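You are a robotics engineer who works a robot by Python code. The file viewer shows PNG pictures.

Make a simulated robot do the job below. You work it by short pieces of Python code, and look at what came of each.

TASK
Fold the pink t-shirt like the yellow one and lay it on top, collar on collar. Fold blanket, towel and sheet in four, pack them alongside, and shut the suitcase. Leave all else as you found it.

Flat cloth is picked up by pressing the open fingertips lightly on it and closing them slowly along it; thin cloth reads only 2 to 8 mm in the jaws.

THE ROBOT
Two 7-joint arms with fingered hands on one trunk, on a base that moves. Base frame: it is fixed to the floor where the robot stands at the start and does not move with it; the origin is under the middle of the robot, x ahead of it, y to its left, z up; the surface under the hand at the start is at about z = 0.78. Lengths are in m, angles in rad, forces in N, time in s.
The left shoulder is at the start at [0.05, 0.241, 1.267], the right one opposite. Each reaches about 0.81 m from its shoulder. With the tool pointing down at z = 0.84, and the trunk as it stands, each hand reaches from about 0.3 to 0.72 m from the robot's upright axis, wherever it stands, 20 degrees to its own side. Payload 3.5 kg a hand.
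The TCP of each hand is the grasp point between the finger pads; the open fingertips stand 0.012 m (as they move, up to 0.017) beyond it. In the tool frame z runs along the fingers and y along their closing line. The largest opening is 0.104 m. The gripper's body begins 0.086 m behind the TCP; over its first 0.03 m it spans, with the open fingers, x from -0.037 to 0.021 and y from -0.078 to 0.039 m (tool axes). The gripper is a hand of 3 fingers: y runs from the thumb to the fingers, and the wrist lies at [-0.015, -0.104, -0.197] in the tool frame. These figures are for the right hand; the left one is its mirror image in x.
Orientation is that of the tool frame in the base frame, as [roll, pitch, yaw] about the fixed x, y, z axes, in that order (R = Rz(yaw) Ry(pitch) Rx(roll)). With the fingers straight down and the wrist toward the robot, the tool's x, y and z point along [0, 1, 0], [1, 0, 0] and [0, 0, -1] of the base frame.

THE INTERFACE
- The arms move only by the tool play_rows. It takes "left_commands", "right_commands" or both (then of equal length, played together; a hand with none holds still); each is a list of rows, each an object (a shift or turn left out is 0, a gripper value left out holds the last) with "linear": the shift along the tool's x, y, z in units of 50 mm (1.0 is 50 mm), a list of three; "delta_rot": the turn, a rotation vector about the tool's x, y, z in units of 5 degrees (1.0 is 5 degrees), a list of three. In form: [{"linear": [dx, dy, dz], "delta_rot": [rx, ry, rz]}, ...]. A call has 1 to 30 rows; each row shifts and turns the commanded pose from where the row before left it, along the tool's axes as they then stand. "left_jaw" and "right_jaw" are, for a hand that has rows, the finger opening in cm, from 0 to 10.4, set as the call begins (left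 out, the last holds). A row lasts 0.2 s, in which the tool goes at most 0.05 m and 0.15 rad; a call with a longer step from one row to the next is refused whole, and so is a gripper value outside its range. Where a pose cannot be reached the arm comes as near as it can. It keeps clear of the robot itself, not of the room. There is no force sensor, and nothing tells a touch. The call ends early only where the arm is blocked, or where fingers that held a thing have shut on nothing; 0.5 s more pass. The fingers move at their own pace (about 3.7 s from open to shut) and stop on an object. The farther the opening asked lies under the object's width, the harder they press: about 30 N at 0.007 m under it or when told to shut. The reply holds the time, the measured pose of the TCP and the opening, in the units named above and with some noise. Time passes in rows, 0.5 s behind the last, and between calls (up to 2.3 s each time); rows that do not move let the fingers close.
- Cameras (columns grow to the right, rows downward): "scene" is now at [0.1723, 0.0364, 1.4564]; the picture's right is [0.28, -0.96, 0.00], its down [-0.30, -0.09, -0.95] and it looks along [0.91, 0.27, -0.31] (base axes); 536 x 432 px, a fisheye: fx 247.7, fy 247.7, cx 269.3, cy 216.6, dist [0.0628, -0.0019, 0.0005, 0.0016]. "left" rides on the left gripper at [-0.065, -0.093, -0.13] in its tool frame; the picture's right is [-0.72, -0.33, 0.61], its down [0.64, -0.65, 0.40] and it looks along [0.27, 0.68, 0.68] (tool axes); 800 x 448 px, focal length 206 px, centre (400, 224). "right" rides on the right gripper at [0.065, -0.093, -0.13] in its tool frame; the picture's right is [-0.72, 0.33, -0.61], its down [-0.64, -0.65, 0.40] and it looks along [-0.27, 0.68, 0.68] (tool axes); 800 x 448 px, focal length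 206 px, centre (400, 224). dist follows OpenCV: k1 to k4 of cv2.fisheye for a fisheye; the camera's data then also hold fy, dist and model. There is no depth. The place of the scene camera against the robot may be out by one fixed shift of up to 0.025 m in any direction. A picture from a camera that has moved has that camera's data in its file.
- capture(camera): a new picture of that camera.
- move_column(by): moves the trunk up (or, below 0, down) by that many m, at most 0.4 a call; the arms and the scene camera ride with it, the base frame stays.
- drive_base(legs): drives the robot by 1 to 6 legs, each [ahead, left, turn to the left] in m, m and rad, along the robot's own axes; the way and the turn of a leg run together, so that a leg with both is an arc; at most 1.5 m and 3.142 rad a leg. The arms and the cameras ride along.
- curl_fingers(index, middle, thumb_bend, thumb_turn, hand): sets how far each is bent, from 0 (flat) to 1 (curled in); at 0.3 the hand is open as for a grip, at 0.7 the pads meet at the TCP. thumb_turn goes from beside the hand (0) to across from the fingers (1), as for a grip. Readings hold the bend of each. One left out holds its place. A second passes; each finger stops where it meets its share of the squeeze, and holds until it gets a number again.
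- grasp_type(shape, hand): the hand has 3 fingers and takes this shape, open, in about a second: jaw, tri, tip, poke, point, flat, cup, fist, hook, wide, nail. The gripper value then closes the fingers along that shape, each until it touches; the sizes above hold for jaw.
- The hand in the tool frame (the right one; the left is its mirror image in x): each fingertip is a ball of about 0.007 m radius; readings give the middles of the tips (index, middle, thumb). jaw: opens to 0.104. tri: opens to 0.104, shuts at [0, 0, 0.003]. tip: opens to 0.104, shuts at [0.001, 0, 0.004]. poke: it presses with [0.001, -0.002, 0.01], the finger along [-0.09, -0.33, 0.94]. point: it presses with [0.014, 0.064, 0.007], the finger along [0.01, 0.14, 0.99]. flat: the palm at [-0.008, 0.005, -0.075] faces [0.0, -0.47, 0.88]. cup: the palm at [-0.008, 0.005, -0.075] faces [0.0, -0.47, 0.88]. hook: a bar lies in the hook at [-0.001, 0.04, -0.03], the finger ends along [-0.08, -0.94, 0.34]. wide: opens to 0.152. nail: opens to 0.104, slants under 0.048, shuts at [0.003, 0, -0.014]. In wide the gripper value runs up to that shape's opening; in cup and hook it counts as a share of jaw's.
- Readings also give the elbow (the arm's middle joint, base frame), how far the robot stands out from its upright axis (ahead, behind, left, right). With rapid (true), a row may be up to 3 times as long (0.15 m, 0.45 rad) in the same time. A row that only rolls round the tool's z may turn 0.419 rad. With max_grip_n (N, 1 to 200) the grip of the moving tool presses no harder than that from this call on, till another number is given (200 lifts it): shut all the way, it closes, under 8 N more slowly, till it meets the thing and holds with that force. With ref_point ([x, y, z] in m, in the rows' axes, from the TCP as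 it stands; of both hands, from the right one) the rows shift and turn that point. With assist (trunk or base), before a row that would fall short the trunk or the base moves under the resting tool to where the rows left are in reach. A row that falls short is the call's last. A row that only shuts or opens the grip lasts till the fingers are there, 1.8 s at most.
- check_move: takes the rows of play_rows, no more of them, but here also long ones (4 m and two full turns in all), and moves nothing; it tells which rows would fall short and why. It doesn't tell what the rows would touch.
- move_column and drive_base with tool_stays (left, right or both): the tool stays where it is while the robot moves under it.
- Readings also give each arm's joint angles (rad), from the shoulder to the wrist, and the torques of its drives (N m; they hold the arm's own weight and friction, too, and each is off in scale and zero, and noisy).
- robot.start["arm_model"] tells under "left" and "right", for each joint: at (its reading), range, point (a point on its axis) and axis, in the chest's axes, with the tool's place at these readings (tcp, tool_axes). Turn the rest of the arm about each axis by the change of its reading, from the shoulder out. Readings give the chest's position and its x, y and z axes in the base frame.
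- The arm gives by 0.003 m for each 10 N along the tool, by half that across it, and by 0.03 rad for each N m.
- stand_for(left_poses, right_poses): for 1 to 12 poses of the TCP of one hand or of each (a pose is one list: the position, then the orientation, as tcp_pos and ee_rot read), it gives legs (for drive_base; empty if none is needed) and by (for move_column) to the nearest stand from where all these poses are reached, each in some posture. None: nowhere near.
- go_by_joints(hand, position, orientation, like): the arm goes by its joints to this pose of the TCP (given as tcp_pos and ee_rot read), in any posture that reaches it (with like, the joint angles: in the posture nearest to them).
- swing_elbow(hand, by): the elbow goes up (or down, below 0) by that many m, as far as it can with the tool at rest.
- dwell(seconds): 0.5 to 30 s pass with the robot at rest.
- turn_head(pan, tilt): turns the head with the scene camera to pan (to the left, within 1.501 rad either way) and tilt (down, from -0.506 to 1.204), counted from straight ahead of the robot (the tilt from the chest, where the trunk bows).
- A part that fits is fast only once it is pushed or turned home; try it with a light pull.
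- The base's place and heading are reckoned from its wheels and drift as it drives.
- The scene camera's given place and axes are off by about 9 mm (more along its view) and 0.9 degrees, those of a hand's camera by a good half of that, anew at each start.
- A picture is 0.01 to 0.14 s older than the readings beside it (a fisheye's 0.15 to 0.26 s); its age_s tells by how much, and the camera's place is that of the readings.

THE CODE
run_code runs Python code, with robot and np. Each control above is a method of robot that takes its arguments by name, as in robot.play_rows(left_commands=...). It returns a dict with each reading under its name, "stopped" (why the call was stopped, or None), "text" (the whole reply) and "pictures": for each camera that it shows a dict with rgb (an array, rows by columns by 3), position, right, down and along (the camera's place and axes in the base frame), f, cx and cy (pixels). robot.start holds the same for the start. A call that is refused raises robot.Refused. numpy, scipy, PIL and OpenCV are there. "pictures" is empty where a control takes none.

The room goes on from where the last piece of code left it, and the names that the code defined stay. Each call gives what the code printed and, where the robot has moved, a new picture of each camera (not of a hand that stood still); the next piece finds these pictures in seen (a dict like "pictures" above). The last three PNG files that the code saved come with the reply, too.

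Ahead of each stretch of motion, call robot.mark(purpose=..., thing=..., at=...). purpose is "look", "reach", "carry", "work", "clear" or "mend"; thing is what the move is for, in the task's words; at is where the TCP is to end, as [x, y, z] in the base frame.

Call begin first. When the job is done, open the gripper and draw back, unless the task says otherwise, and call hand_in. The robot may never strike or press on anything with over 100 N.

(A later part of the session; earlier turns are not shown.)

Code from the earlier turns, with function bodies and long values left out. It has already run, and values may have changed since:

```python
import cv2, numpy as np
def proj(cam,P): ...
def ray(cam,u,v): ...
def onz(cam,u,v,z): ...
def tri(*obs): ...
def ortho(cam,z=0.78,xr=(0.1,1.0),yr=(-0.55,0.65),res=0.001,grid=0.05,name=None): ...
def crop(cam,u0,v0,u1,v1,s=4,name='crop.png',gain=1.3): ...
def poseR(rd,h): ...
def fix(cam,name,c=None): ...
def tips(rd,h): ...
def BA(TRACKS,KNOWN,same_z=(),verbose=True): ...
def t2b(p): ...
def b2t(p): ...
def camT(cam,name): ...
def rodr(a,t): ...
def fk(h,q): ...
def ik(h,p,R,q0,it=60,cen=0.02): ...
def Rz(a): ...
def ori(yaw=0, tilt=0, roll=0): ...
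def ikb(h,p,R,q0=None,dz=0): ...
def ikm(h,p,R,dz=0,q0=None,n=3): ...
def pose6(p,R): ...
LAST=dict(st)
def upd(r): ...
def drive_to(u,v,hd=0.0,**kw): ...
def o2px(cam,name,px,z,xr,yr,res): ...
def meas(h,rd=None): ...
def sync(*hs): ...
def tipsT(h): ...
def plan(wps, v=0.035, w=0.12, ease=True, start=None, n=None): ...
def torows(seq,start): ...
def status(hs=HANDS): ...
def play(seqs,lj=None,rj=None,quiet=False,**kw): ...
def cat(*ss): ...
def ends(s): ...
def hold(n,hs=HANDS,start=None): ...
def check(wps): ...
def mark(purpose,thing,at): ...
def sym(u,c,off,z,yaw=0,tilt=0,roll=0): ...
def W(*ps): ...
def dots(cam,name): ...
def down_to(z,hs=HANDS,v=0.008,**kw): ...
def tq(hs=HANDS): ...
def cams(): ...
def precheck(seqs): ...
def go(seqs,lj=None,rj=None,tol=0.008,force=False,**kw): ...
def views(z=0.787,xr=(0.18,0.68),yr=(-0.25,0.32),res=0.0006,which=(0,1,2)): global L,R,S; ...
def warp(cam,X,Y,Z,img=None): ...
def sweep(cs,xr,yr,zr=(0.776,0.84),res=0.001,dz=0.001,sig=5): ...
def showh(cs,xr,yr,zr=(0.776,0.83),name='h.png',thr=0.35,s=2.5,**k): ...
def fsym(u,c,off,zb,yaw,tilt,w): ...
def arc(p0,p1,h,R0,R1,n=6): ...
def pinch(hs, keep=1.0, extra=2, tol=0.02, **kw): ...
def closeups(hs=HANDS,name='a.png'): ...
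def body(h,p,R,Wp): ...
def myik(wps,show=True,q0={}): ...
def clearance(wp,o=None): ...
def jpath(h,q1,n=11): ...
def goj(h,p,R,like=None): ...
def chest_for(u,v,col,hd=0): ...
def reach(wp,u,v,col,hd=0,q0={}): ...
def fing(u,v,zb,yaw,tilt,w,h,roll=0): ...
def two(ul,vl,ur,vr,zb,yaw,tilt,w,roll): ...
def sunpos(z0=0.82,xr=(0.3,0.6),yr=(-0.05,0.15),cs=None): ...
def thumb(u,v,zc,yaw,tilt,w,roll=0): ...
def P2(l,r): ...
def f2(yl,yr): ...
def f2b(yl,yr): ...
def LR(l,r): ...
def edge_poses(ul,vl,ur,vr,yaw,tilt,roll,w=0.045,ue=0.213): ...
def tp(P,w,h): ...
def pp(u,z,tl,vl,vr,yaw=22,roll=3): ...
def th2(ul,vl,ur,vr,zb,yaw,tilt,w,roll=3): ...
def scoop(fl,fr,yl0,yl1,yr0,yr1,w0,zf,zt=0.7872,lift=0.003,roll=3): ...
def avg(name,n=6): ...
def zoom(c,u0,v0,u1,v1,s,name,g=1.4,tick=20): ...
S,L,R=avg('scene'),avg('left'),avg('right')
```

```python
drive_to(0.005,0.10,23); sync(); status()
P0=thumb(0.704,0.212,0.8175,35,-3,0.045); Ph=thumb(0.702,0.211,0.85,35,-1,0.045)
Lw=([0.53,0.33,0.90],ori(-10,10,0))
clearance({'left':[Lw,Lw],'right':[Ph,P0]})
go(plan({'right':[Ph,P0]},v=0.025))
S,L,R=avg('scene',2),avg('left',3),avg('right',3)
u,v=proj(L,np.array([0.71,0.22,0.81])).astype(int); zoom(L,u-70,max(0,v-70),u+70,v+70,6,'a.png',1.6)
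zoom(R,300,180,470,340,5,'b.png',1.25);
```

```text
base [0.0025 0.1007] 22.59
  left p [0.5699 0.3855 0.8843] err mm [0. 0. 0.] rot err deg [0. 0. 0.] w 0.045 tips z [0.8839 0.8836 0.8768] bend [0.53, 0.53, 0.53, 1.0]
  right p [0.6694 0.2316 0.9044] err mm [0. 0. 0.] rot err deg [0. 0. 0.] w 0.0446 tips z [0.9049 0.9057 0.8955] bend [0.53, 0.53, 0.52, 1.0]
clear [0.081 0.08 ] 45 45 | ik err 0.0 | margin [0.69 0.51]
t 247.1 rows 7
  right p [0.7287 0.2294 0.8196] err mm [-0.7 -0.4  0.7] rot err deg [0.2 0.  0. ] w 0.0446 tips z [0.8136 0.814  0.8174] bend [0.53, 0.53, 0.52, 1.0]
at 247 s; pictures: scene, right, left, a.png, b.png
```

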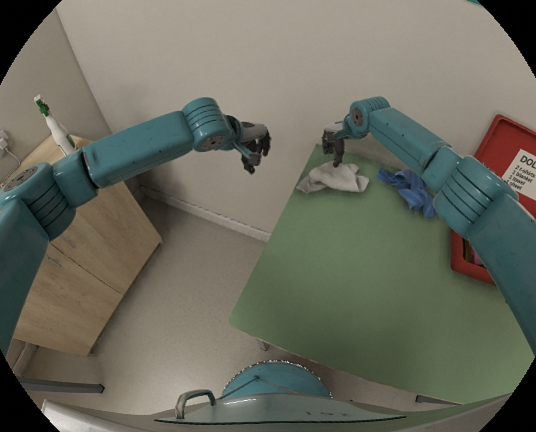

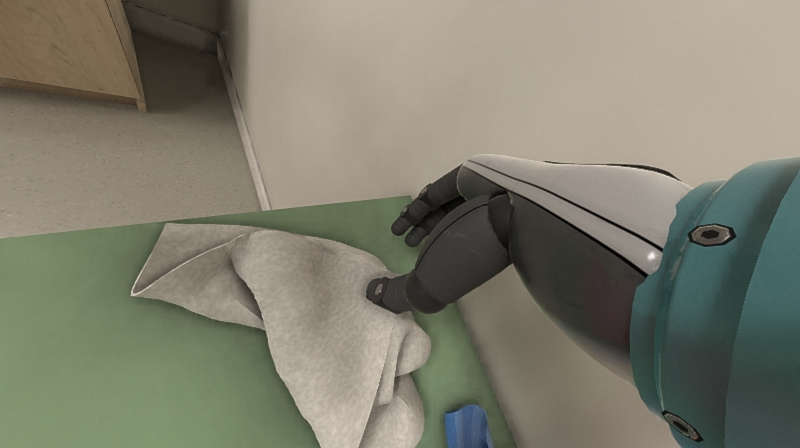

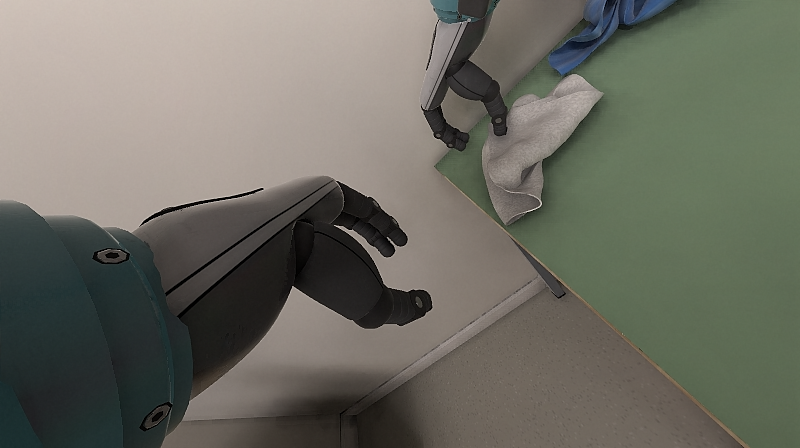

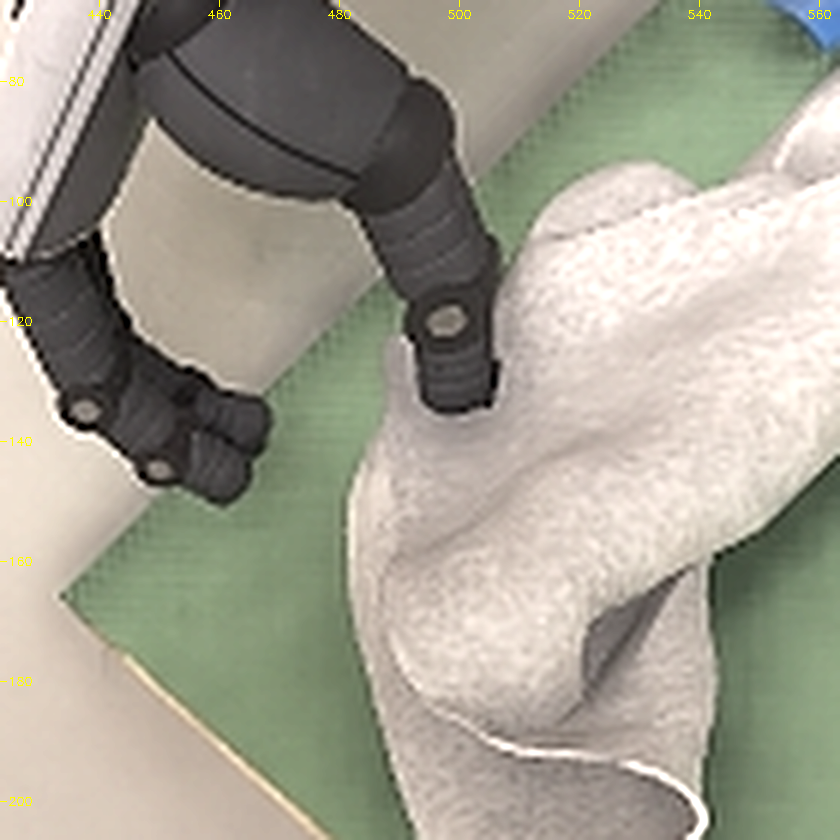

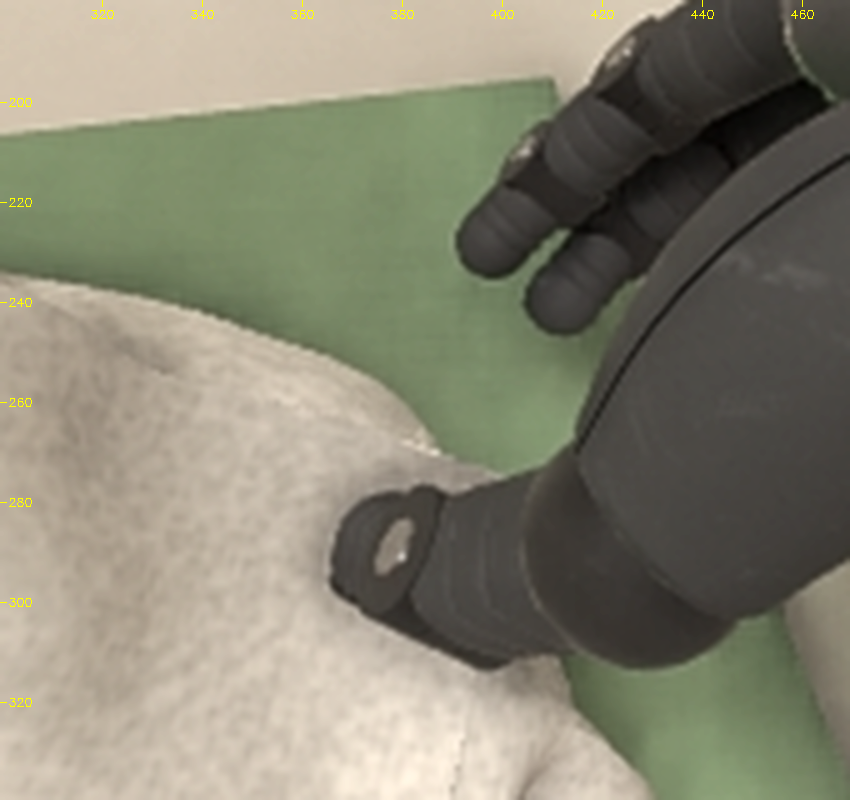

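```python
S,L,R=avg('scene',6),avg('left',8),avg('right',8)
zoom(L,465,95,535,170,12,'a.png',1.5,10)
u,v=proj(S,np.array([0.71,0.22,0.81])).astype(int); zoom(S,u-30,v-30,u+35,v+30,14,'b.png',1.5,10)
print(L['position'],R['position'],S['position']); print(tipsT('right').round(4))
for z in (0.80,0.81,0.82,0.83): print(z,onz(L,488.5,122,z).round(3), proj(R,onz(L,488.5,122,z)).round(0), proj(S,onz(L,488.5,122,z)).round(1))
X,Y,Z,C=showh([L,R],(0.66,0.76),(0.16,0.28),(0.776,0.84),name='c.png',s=7,sig=3)
```

```text
[0.4558432  0.32484487 1.00040018] [0.6227131  0.22579879 0.94922212] [0.16922408 0.18088291 1.28492052]
[[0.7489 0.2507 0.8136]
 [0.7602 0.2372 0.814 ]
 [0.7032 0.2124 0.8174]]
0.8 [0.764 0.195 0.8  ] [423. 284.] [347.  157.8]
0.81 [0.748 0.201 0.81 ] [417. 282.] [344.6 157.8]
0.82 [0.733 0.208 0.82 ] [409. 279.] [342.1 157.8]
0.83 [0.718 0.214 0.83 ] [400. 276.] [339.4 157.8]
at 247 s; pictures: a.png, b.png, c.png
```

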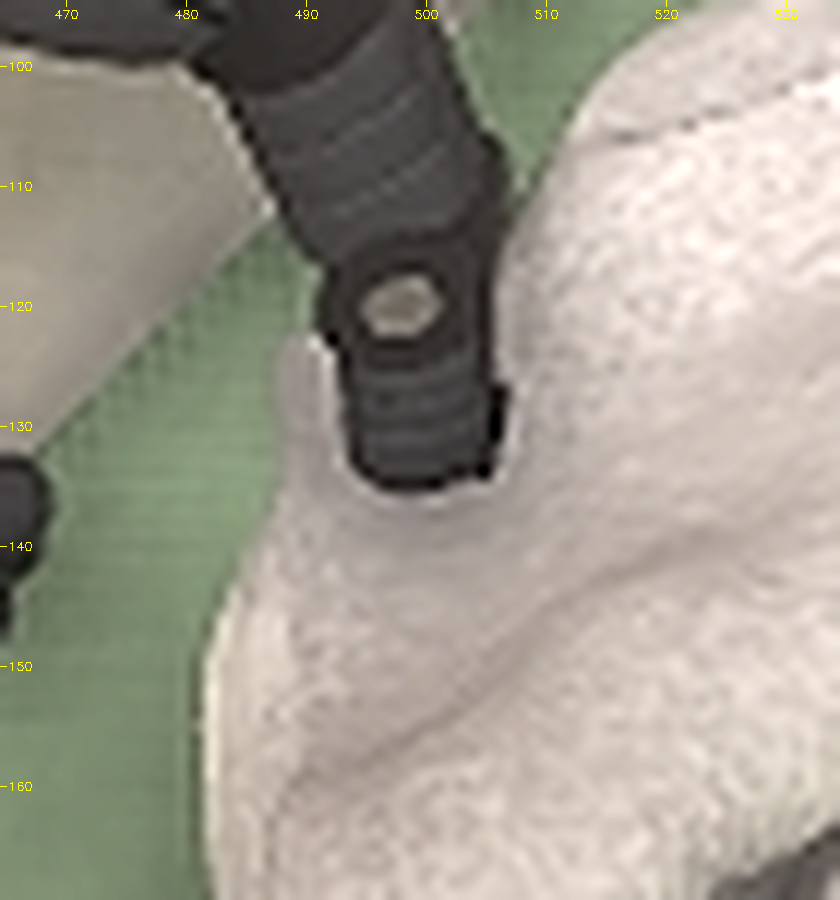

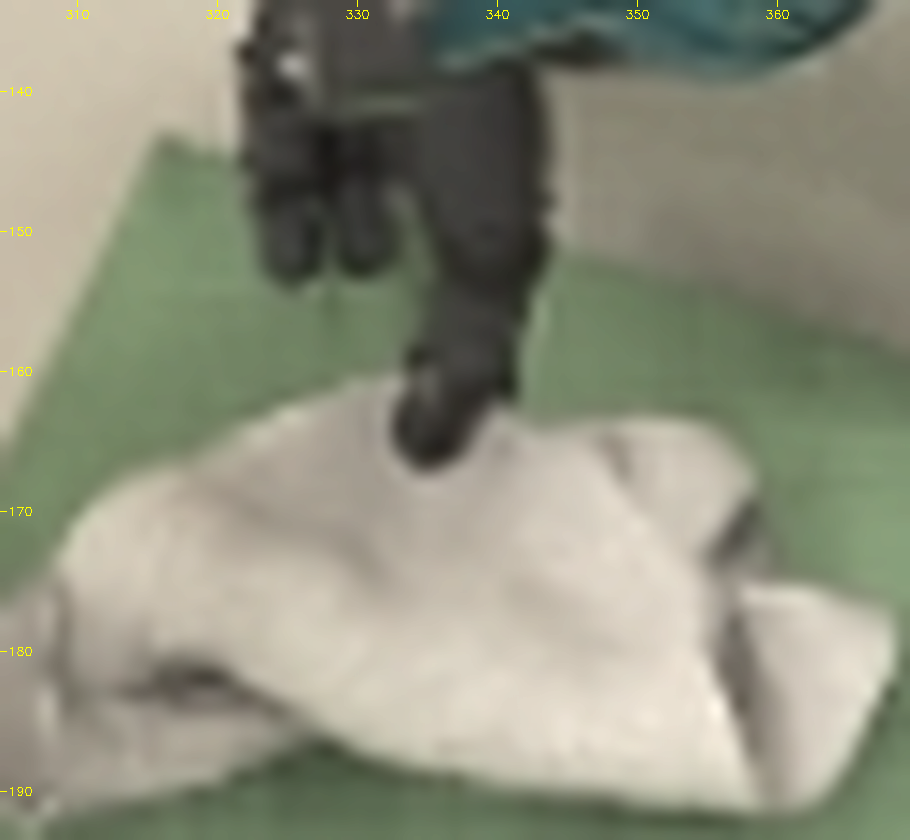

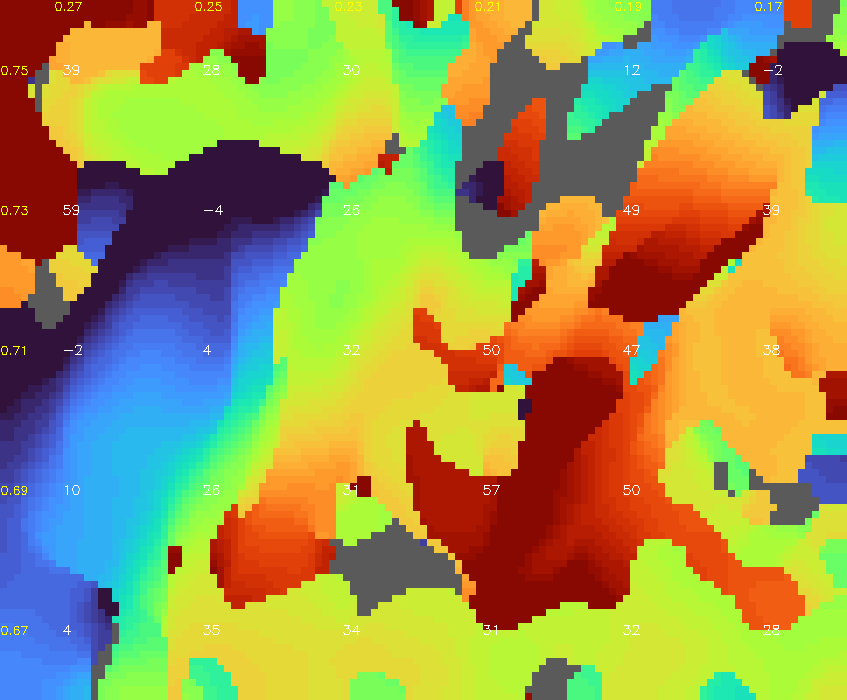

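```python
seq=[]
for i in range(1,11):
    w=max(0,0.0446*(1-(i-0.5)/7.5)); seq.append(thumb(0.7035,0.212,0.8172,35-17*min(1,i/4),-3-7*min(1,i/5),w))
seq+= [seq[-1]]
reach({'right':seq},0.0025,0.1007,-0.1,22.6)
print(precheck({'right':seq})[0])
go({'right':seq},rj=0,tol=0.02,max_grip_n=15)
print(LAST['right_fingertips'])
S,L,R=avg('scene',2),avg('left',3),avg('right',3)
zoom(L,445,75,555,185,8,'a.png',1.5,10)
zoom(R,300,180,470,340,5,'b.png',1.25);
```

```text
base 0.0025 0.1007 -0.1 22.6 r 45 43 41 38 32 41 48 54 54 54 54
True
t 249.8 rows 11
  right p [0.712  0.2143 0.819 ] err mm [ 0.  -0.5  0.3] rot err deg [ 0.1 -0.2  0.1] w 0.0 tips z [0.8149 0.814  0.817 ] bend [0.7, 0.71, 0.7, 1.0]
[[0.005, 0.0032, 0.0036], [-0.0112, 0.0026, 0.0046], [0.0001, -0.0118, 0.0041]]
at 250 s; pictures: scene, right, a.png, b.png
```

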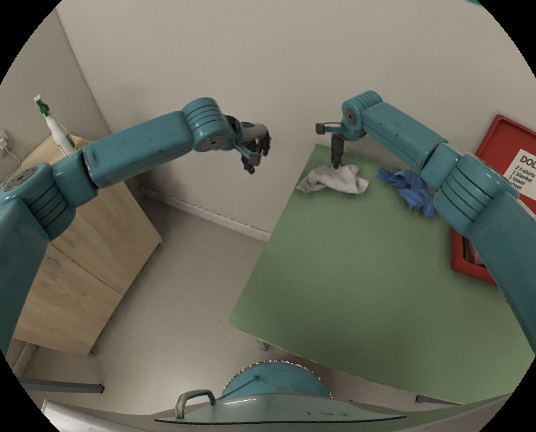

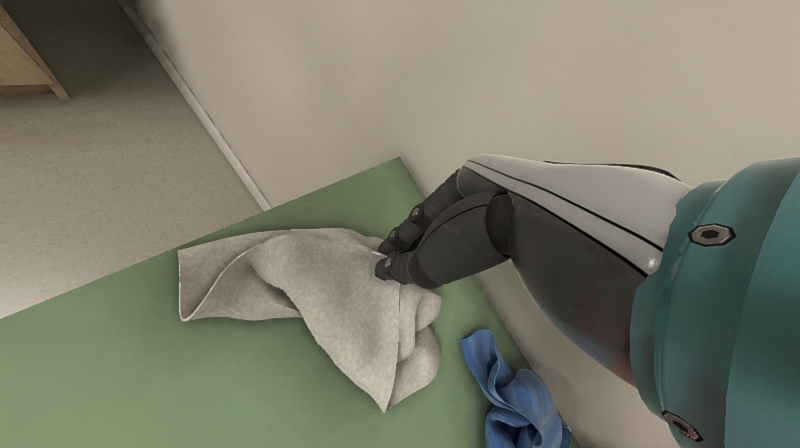

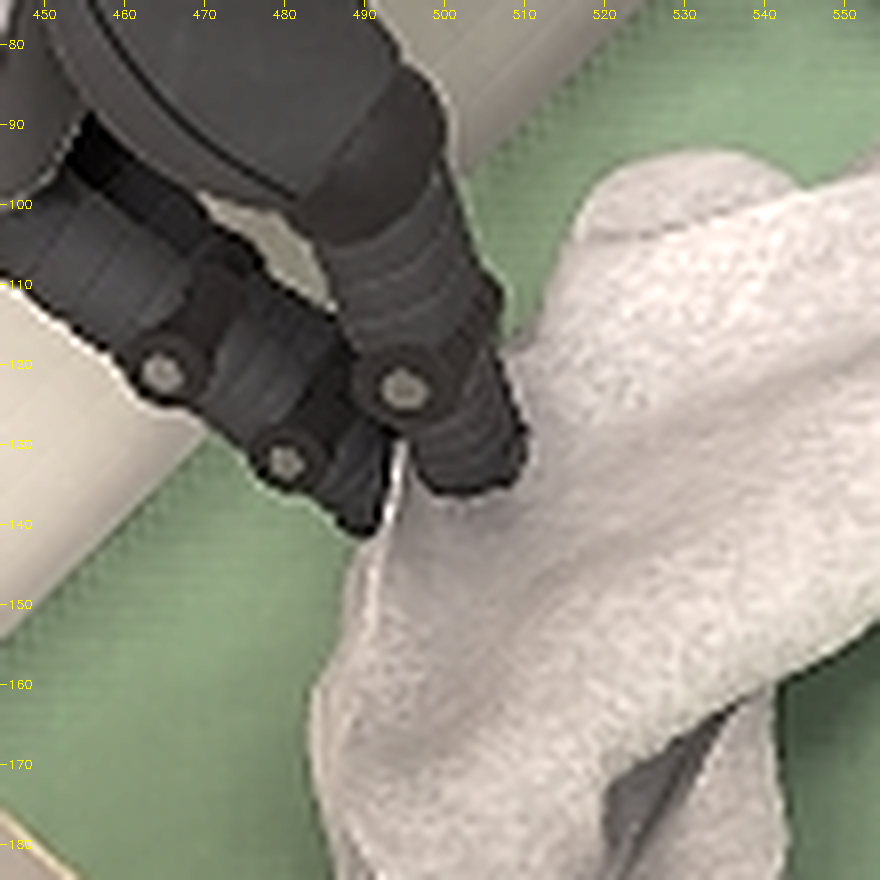

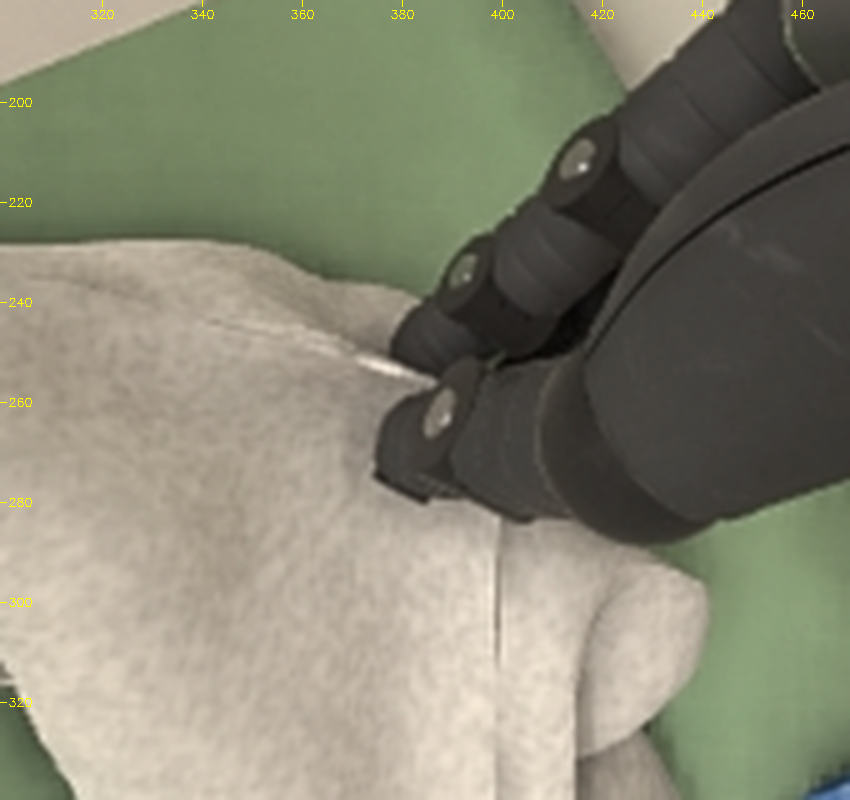

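```python
K1=LR(([0.54,0.36,0.91],ori(0,10,-15)),([0.68,0.205,0.92],ori(20,3,0)))
K2=LR(([0.49,0.33,0.94],ori(8,12,-35)),([0.59,0.17,1.07],ori(26,20,0)))
K3=LR(([0.46,0.29,0.96],ori(12,12,-48)),([0.52,0.14,1.18],ori(30,30,0)))
clearance(W(K1,K2,K3))
mark('work','towel',K3['right'][0])
go(plan(W(K1,K2,K3),v=0.035))
print(LAST['right_fingertips'])
S,L,R=avg('scene',3),avg('left',3),avg('right',3)
zoom(S,200,20,380,240,4,'a.png',1.3);
```

```text
clear [0.109 0.166 0.221] 35 55 55 | ik err 0.0 | margin [0.77 0.4  0.13]
t 253.5 rows 15
  left p [0.4592 0.2895 0.9607] err mm [-0.8 -0.5  0.7] rot err deg [ 0.  -0.1 -0.1] w 0.045 tips z [0.9688 0.9563 0.9528] bend [0.53, 0.53, 0.53, 1.0]
  right p [0.5198 0.1398 1.1803] err mm [-0.2 -0.2  0.3] rot err deg [ 0.  -0.1 -0. ] w 0.0 tips z [1.1779 1.1774 1.1705] bend [0.7, 0.71, 0.7, 1.0]
[[0.0069, 0.0019, 0.0039], [-0.0098, 0.0025, 0.0048], [0.0008, -0.0122, 0.0042]]
at 255 s; pictures: scene, right, left, a.png
```

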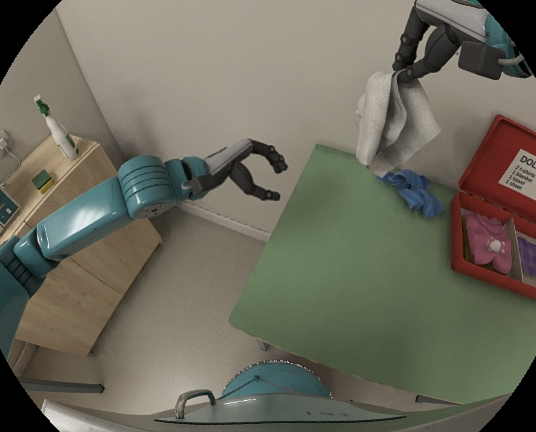

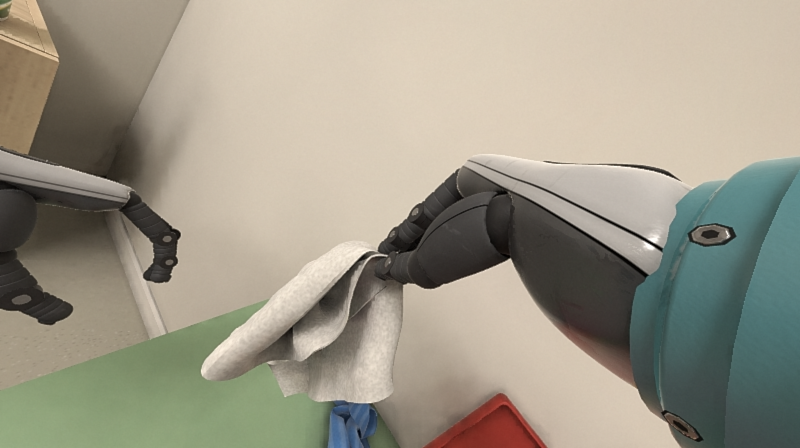

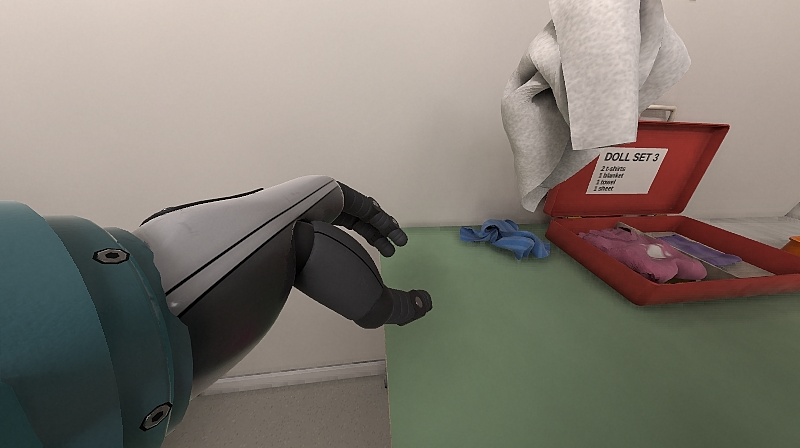

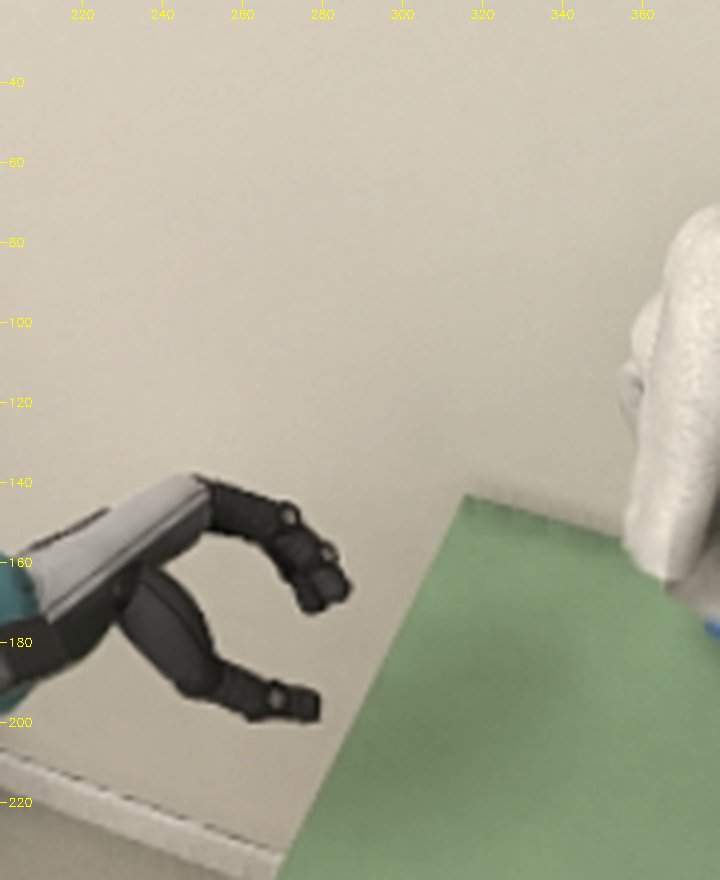

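```python
S,L,R=avg('scene',8),avg('left',6),avg('right',6)
zoom(S,340,45,460,190,7,'a.png',1.3,10); zoom(L,480,0,710,225,4,'b.png',1.4); zoom(R,190,220,430,420,4,'c.png',1.15);
```

```text
at 256 s; pictures: a.png, b.png, c.png
```

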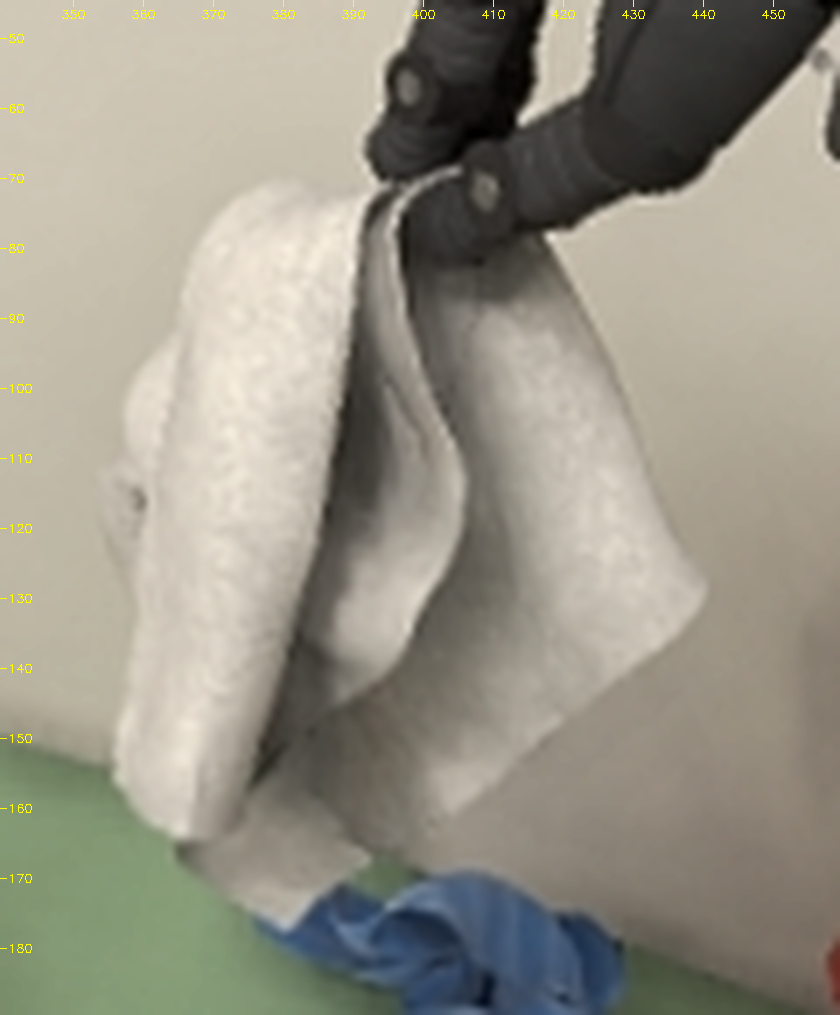

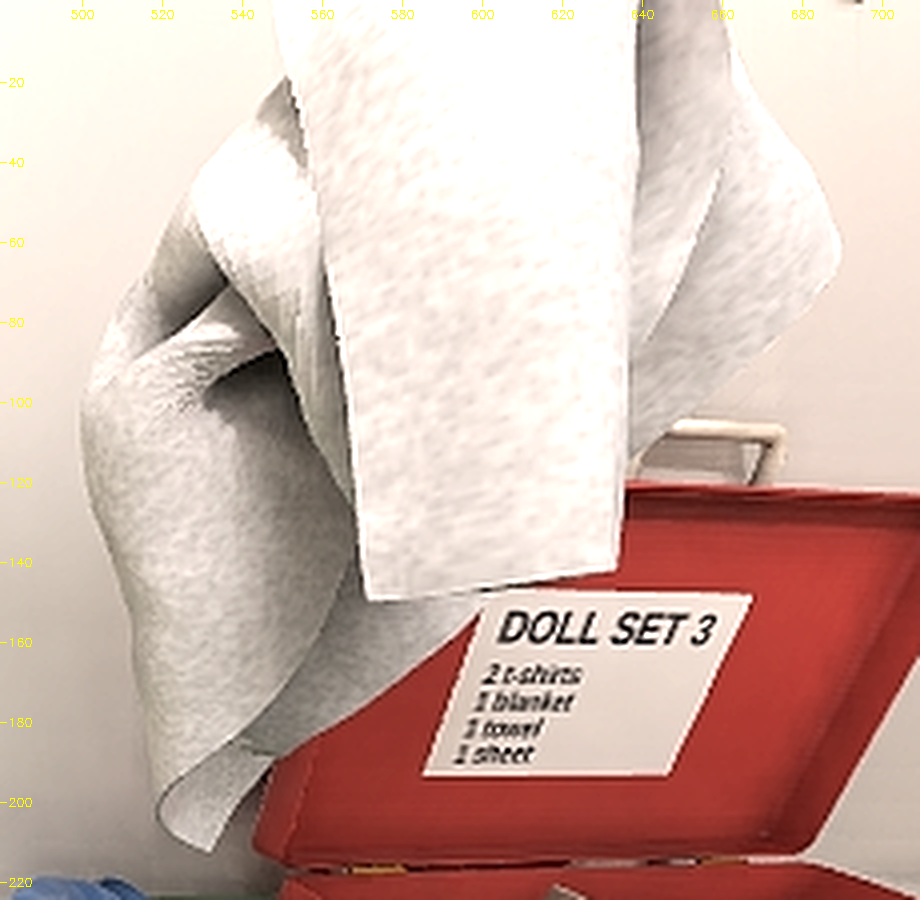

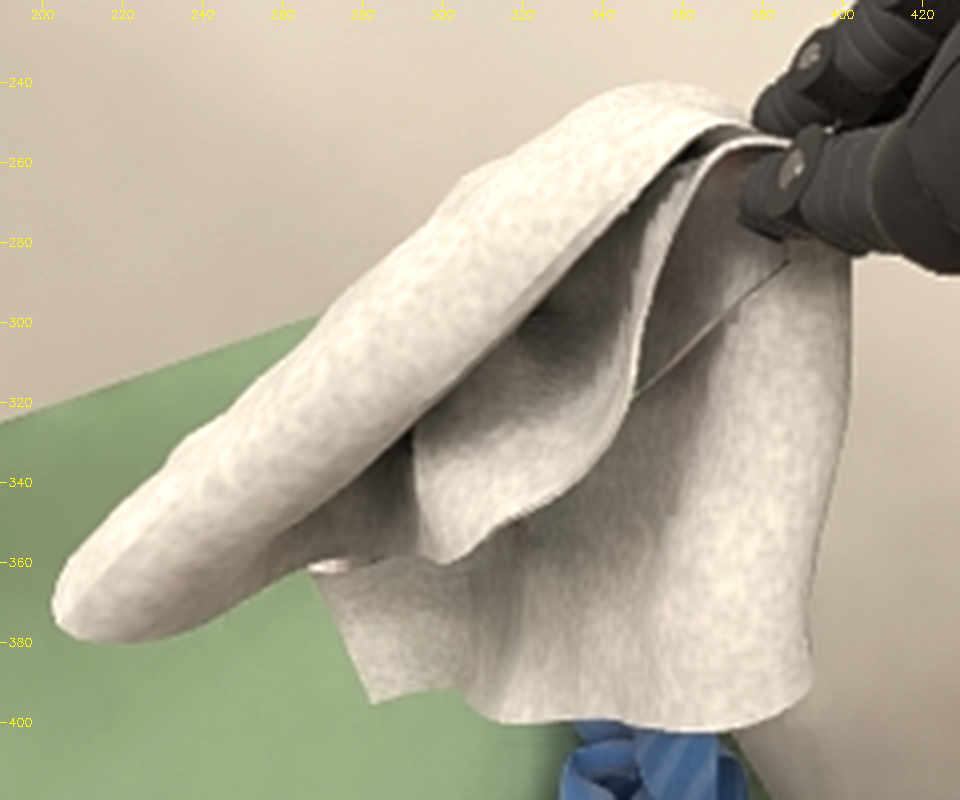

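```python
def epi(c1,u,v,c2s,ds):
    d=ray(c1,u,v); d=d/np.linalg.norm(d)
    for t in ds:
        P=c1['position']+d*t; print('  ',round(t,3),P.round(3),[proj(c,P).round(1) for c in c2s])
print('B'); epi(L,571,149,[S,R],np.arange(0.17,0.27,0.01))
print('B2'); epi(L,633,141,[S,R],np.arange(0.17,0.27,0.01))
print('C',tri((L,531,212),(R,283,395),(S,381,177)))
print(L['position'],R['position'])
```

```text
B
   0.17 [0.447 0.194 1.056] [array([342.2, 157.9]), array([179.7, 324.2])]
   0.18 [0.454 0.187 1.055] [array([347.9, 157. ]), array([196.1, 329.4])]
   0.19 [0.461 0.18  1.054] [array([353.4, 156.2]), array([211.3, 334.3])]
   0.2 [0.467 0.172 1.053] [array([358.7, 155.4]), array([225.6, 338.9])]
   0.21 [0.474 0.165 1.051] [array([363.9, 154.6]), array([238.9, 343.2])]
   0.22 [0.481 0.158 1.05 ] [array([369. , 153.9]), array([251.4, 347.2])]
   0.23 [0.488 0.151 1.049] [array([373.8, 153.1]), array([263.2, 351. ])]
   0.24 [0.495 0.143 1.048] [array([378.6, 152.5]), array([274.4, 354.5])]
   0.25 [0.502 0.136 1.047] [array([383.2, 151.8]), array([284.8, 357.9])]
   0.26 [0.508 0.129 1.046] [array([387.7, 151.2]), array([294.8, 361.1])]
B2
   0.17 [0.429 0.178 1.063] [array([351.8, 165.3]), array([152.8, 355.1])]
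   0.18 [0.434 0.17  1.063] [array([358.3, 164.8]), array([171.7, 362.2])]
   0.19 [0.44  0.162 1.062] [array([364.5, 164.3]), array([189.5, 368.9])]
   0.2 [0.446 0.154 1.061] [array([370.6, 163.8]), array([206.3, 375.2])]
   0.21 [0.452 0.146 1.061] [array([376.6, 163.3]), array([222.1, 381.2])]
   0.22 [0.457 0.137 1.06 ] [array([382.4, 162.9]), array([237. , 386.8])]
   0.23 [0.463 0.129 1.06 ] [array([388. , 162.4]), array([251.2, 392.1])]
   0.24 [0.469 0.121 1.059] [array([393.5, 162. ]), array([264.6, 397.2])]
   0.25 [0.475 0.113 1.058] [array([398.8, 161.7]), array([277.3, 401.9])]
   0.26 [0.48  0.105 1.058] [array([403.9, 161.3]), array([289.4, 406.5])]
C (array([0.53949699, 0.11426174, 0.96364958]), [0.0007, 0.0025, 0.0028])
[0.33085459 0.31687502 1.07386606] [0.36536562 0.1181726  1.24008426]
at 256 s; pictures: none, as the robot has not moved
```

```python
S,L,R=avg('scene',6),avg('left',6),avg('right',6)
zoom(L,500,130,600,225,10,'a.png',1.5,10); zoom(R,250,340,340,415,10,'b.png',1.2,10); zoom(S,350,140,410,190,16,'c.png',1.4,10)
print('curl',tri((L,519,200),(R,268,361),(S,365,166)))
print('C',tri((L,531,212),(R,283,395),(S,381,177)))
print('hem'); epi(R,304,392,[L,S],np.arange(0.26,0.36,0.01))
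print('hem2'); epi(R,390,393,[L,S],np.arange(0.17,0.30,0.01))
```

```text
curl (array([0.52564515, 0.15109486, 0.98813546]), [0.0015, 0.0021, 0.0029])
C (array([0.53949699, 0.11426174, 0.96364958]), [0.0007, 0.0025, 0.0028])
hem
   0.26 [0.515 0.103 1.028] [array([579.7, 166.8]), array([399.4, 162. ])]
   0.27 [0.521 0.102 1.02 ] [array([571.7, 173. ]), array([398.2, 163.6])]
   0.28 [0.527 0.102 1.012] [array([564.4, 178.8]), array([397.1, 165. ])]
   0.29 [0.532 0.101 1.004] [array([557.7, 184.1]), array([396. , 166.5])]
   0.3 [0.538 0.1   0.995] [array([551.4, 189.1]), array([395. , 167.8])]
   0.31 [0.544 0.1   0.987] [array([545.6, 193.7]), array([394. , 169.1])]
   0.32 [0.55  0.099 0.979] [array([540.2, 198. ]), array([393. , 170.4])]
   0.33 [0.555 0.099 0.971] [array([535.1, 202. ]), array([392.1, 171.5])]
   0.34 [0.561 0.098 0.963] [array([530.4, 205.7]), array([391.2, 172.7])]
   0.35 [0.567 0.097 0.955] [array([526. , 209.2]), array([390.3, 173.8])]
hem2
   0.17 [0.488 0.072 1.131] [array([725.7,  25.9]), array([445.2, 125.4])]
   0.18 [0.495 0.07  1.125] [array([706.5,  41.3]), array([444.4, 127.2])]
   0.19 [0.502 0.067 1.118] [array([689.6,  54.8]), array([443.7, 128.9])]
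   0.2 [0.509 0.064 1.112] [array([674.7,  66.8]), array([443.1, 130.5])]
   0.21 [0.516 0.062 1.106] [array([661.4,  77.5]), array([442.4, 132.1])]
   0.22 [0.524 0.059 1.099] [array([649.5,  87.1]), array([441.8, 133.5])]
   0.23 [0.531 0.056 1.093] [array([638.7,  95.7]), array([441.3, 134.9])]
   0.24 [0.538 0.054 1.086] [array([629. , 103.6]), array([440.7, 136.3])]
   0.25 [0.545 0.051 1.08 ] [array([620.1, 110.7]), array([440.2, 137.5])]
   0.26 [0.552 0.048 1.074] [array([611.9, 117.3]), array([439.7, 138.8])]
   0.27 [0.56  0.046 1.067] [array([604.5, 123.3]), array([439.2, 139.9])]
   0.28 [0.567 0.043 1.061] [array([597.6, 128.8]), array([438.7, 141. ])]
   0.29 [0.574 0.04  1.054] [array([591.2, 133.9]), array([438.2, 142.1])]
at 256 s; pictures: a.png, b.png, c.png
```

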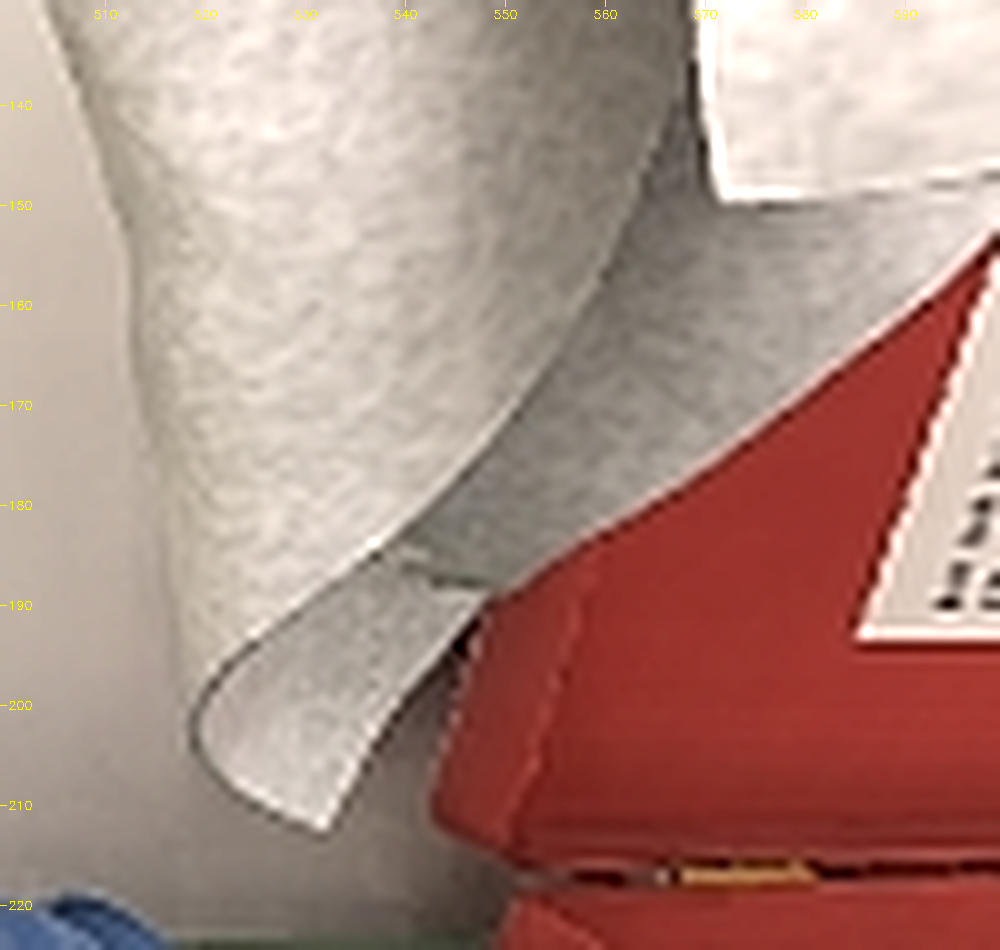

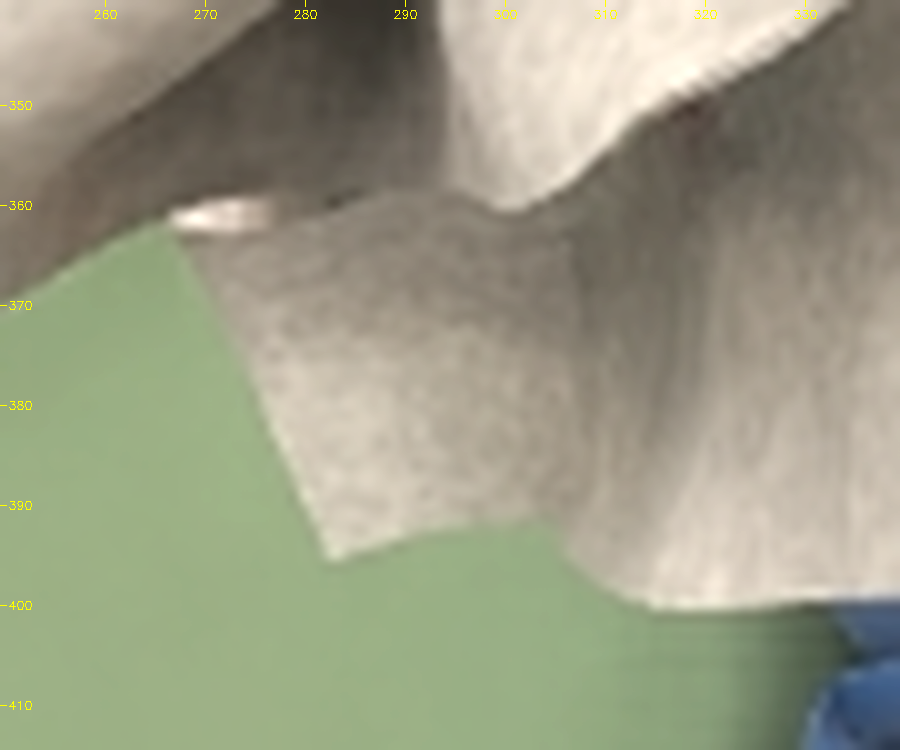

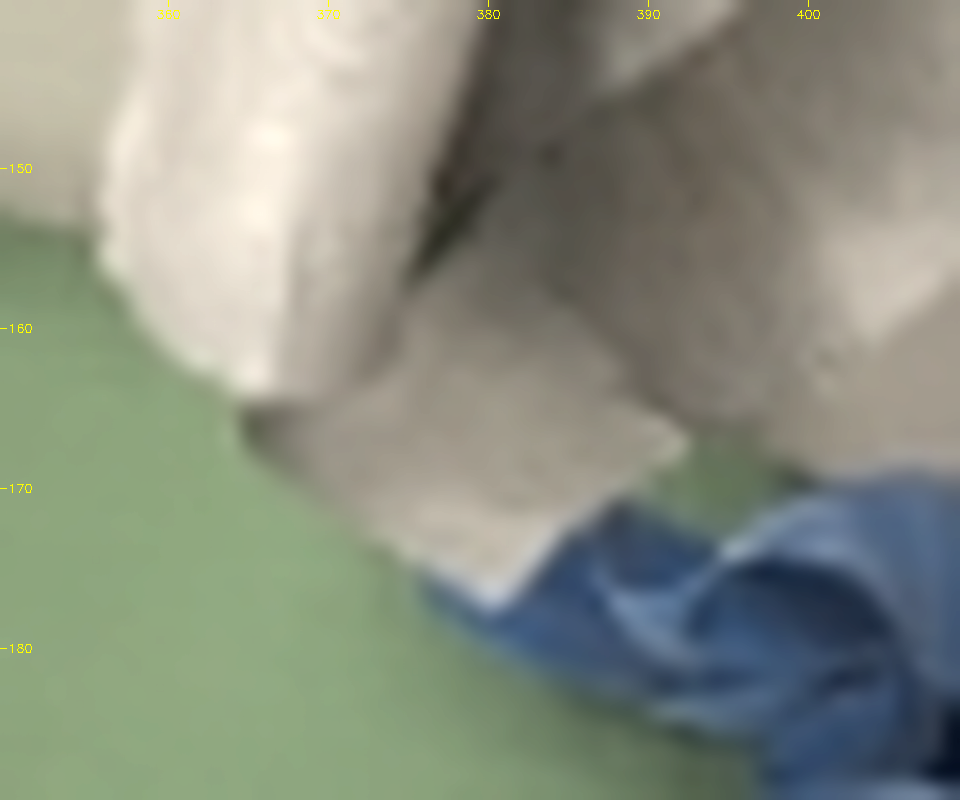

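```python
for roll in (-80,-95,-105):
  for yaw,tl in ((20,0),(10,0),(20,15)):
    Rg=ori(yaw,tl,roll); pg=np.array([0.538,0.120,0.981])
    pre=(pg-0.07*Rg[:,2],Rg)
    o=myik({'left':[pre,(pg,Rg),([0.47,0.26,1.08],ori(10,15,-50)),([0.48,0.25,1.18],ori(5,30,-15))]},show=False)
    print(roll,yaw,tl,[(round(a[1],3),round(a[2],2)) for a in o['left']],o['left'][1][0].round(2),o['left'][1][3][3].round(2), precheck(plan({'left':[pre,(pg,Rg)]}))[0])
print([ (j['range']) for j in robot.start['arm_model']['left']['joints']] if 'joints' in robot.start['arm_model']['left'] else robot.start['arm_model']['left'].keys())
```

```text
-80 20 0 [(np.float64(0.0), np.float64(0.69)), (np.float64(0.0), np.float64(0.49)), (np.float64(0.0), np.float64(0.41)), (np.float64(0.0), np.float64(0.42))] [ 0.79  0.09 -0.99  1.66  0.34 -0.49  1.72] [0.15 0.43 0.93] True
-80 10 0 [(np.float64(0.0), np.float64(0.8)), (np.float64(0.0), np.float64(0.57)), (np.float64(0.0), np.float64(0.41)), (np.float64(0.0), np.float64(0.42))] [ 0.99  0.17 -1.15  1.54  0.85 -0.32  1.44] [0.18 0.47 0.97] True
-80 20 15 [(np.float64(0.0), np.float64(0.71)), (np.float64(0.0), np.float64(0.48)), (np.float64(0.0), np.float64(0.41)), (np.float64(0.0), np.float64(0.42))] [ 0.73  0.08 -0.98  1.6   0.21 -0.27  1.57] [0.14 0.42 0.92] True
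-95 20 0 [(np.float64(0.0), np.float64(0.68)), (np.float64(0.0), np.float64(0.45)), (np.float64(0.0), np.float64(0.41)), (np.float64(0.0), np.float64(0.42))] [ 0.68  0.04 -0.94  1.54  0.46 -0.16  1.61] [0.13 0.41 0.91] True
-95 10 0 [(np.float64(0.0), np.float64(0.78)), (np.float64(0.0), np.float64(0.59)), (np.float64(0.0), np.float64(0.41)), (np.float64(0.0), np.float64(0.42))] [ 1.08  0.19 -1.41  1.42  1.24  0.15  1.32] [0.19 0.47 0.99] True
-95 20 15 [(np.float64(0.0), np.float64(0.69)), (np.float64(0.0), np.float64(0.47)), (np.float64(0.0), np.float64(0.41)), (np.float64(0.0), np.float64(0.42))] [ 0.74  0.07 -1.04  1.41  0.5   0.13  1.45] [0.15 0.42 0.92] True
-105 20 0 [(np.float64(0.0), np.float64(0.65)), (np.float64(0.0), np.float64(0.43)), (np.float64(0.0), np.float64(0.41)), (np.float64(0.0), np.float64(0.42))] [ 0.68  0.03 -0.99  1.42  0.61  0.1   1.56] [0.13 0.4  0.91] True
-105 10 0 [(np.float64(0.0), np.float64(0.7)), (np.float64(0.0), np.float64(0.55)), (np.float64(0.0), np.float64(0.41)), (np.float64(0.0), np.float64(0.42))] [ 1.1   0.15 -1.52  1.3   1.13  0.42  1.57] [0.2  0.46 0.99] True
-105 20 15 [(np.float64(0.0), np.float64(0.63)), (np.float64(0.0), np.float64(0.45)), (np.float64(0.0), np.float64(0.41)), (np.float64(0.0), np.float64(0.42))] [ 0.82  0.05 -1.18  1.24  0.65  0.43  1.48] [0.16 0.42 0.93] True
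dict_keys(['at', 'range', 'point', 'axis', 'slides', 'tcp', 'tool_axes'])
at 256 s; pictures: scene
```

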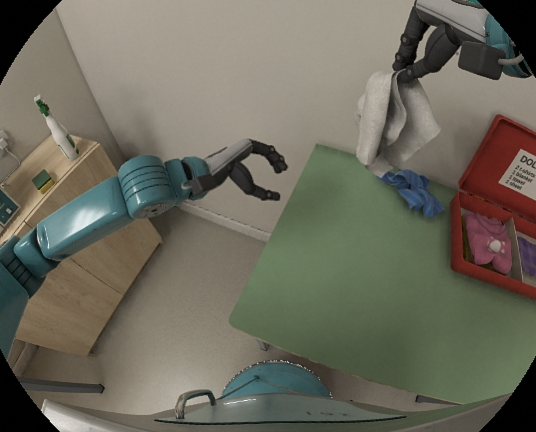

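```python
Rg=ori(18,0,-98); pg=np.array([0.5375,0.119,0.981])
pre=(pg-0.075*Rg[:,2]+[0,0,-0.005],Rg)
mark('reach','towel',pg)
go(plan({'left':[pre,(pg,Rg)]},v=0.028))
S,L,R=avg('scene',2),avg('left',2),avg('right',2)
zoom(L,330,170,500,330,5,'a.png',1.5,20); zoom(R,200,300,360,440,6,'b.png',1.2,20); zoom(S,320,130,420,210,10,'c.png',1.4,10);
```

```text
t 258.8 rows 13
  left p [0.5372 0.1188 0.9812] err mm [-0.3 -0.2  0.2] rot err deg [ 0.  -0.1  0.1] w 0.045 tips z [0.9885 0.9716 0.9825] bend [0.53, 0.53, 0.53, 1.0]
at 259 s; pictures: scene, left, a.png, b.png, c.png
```

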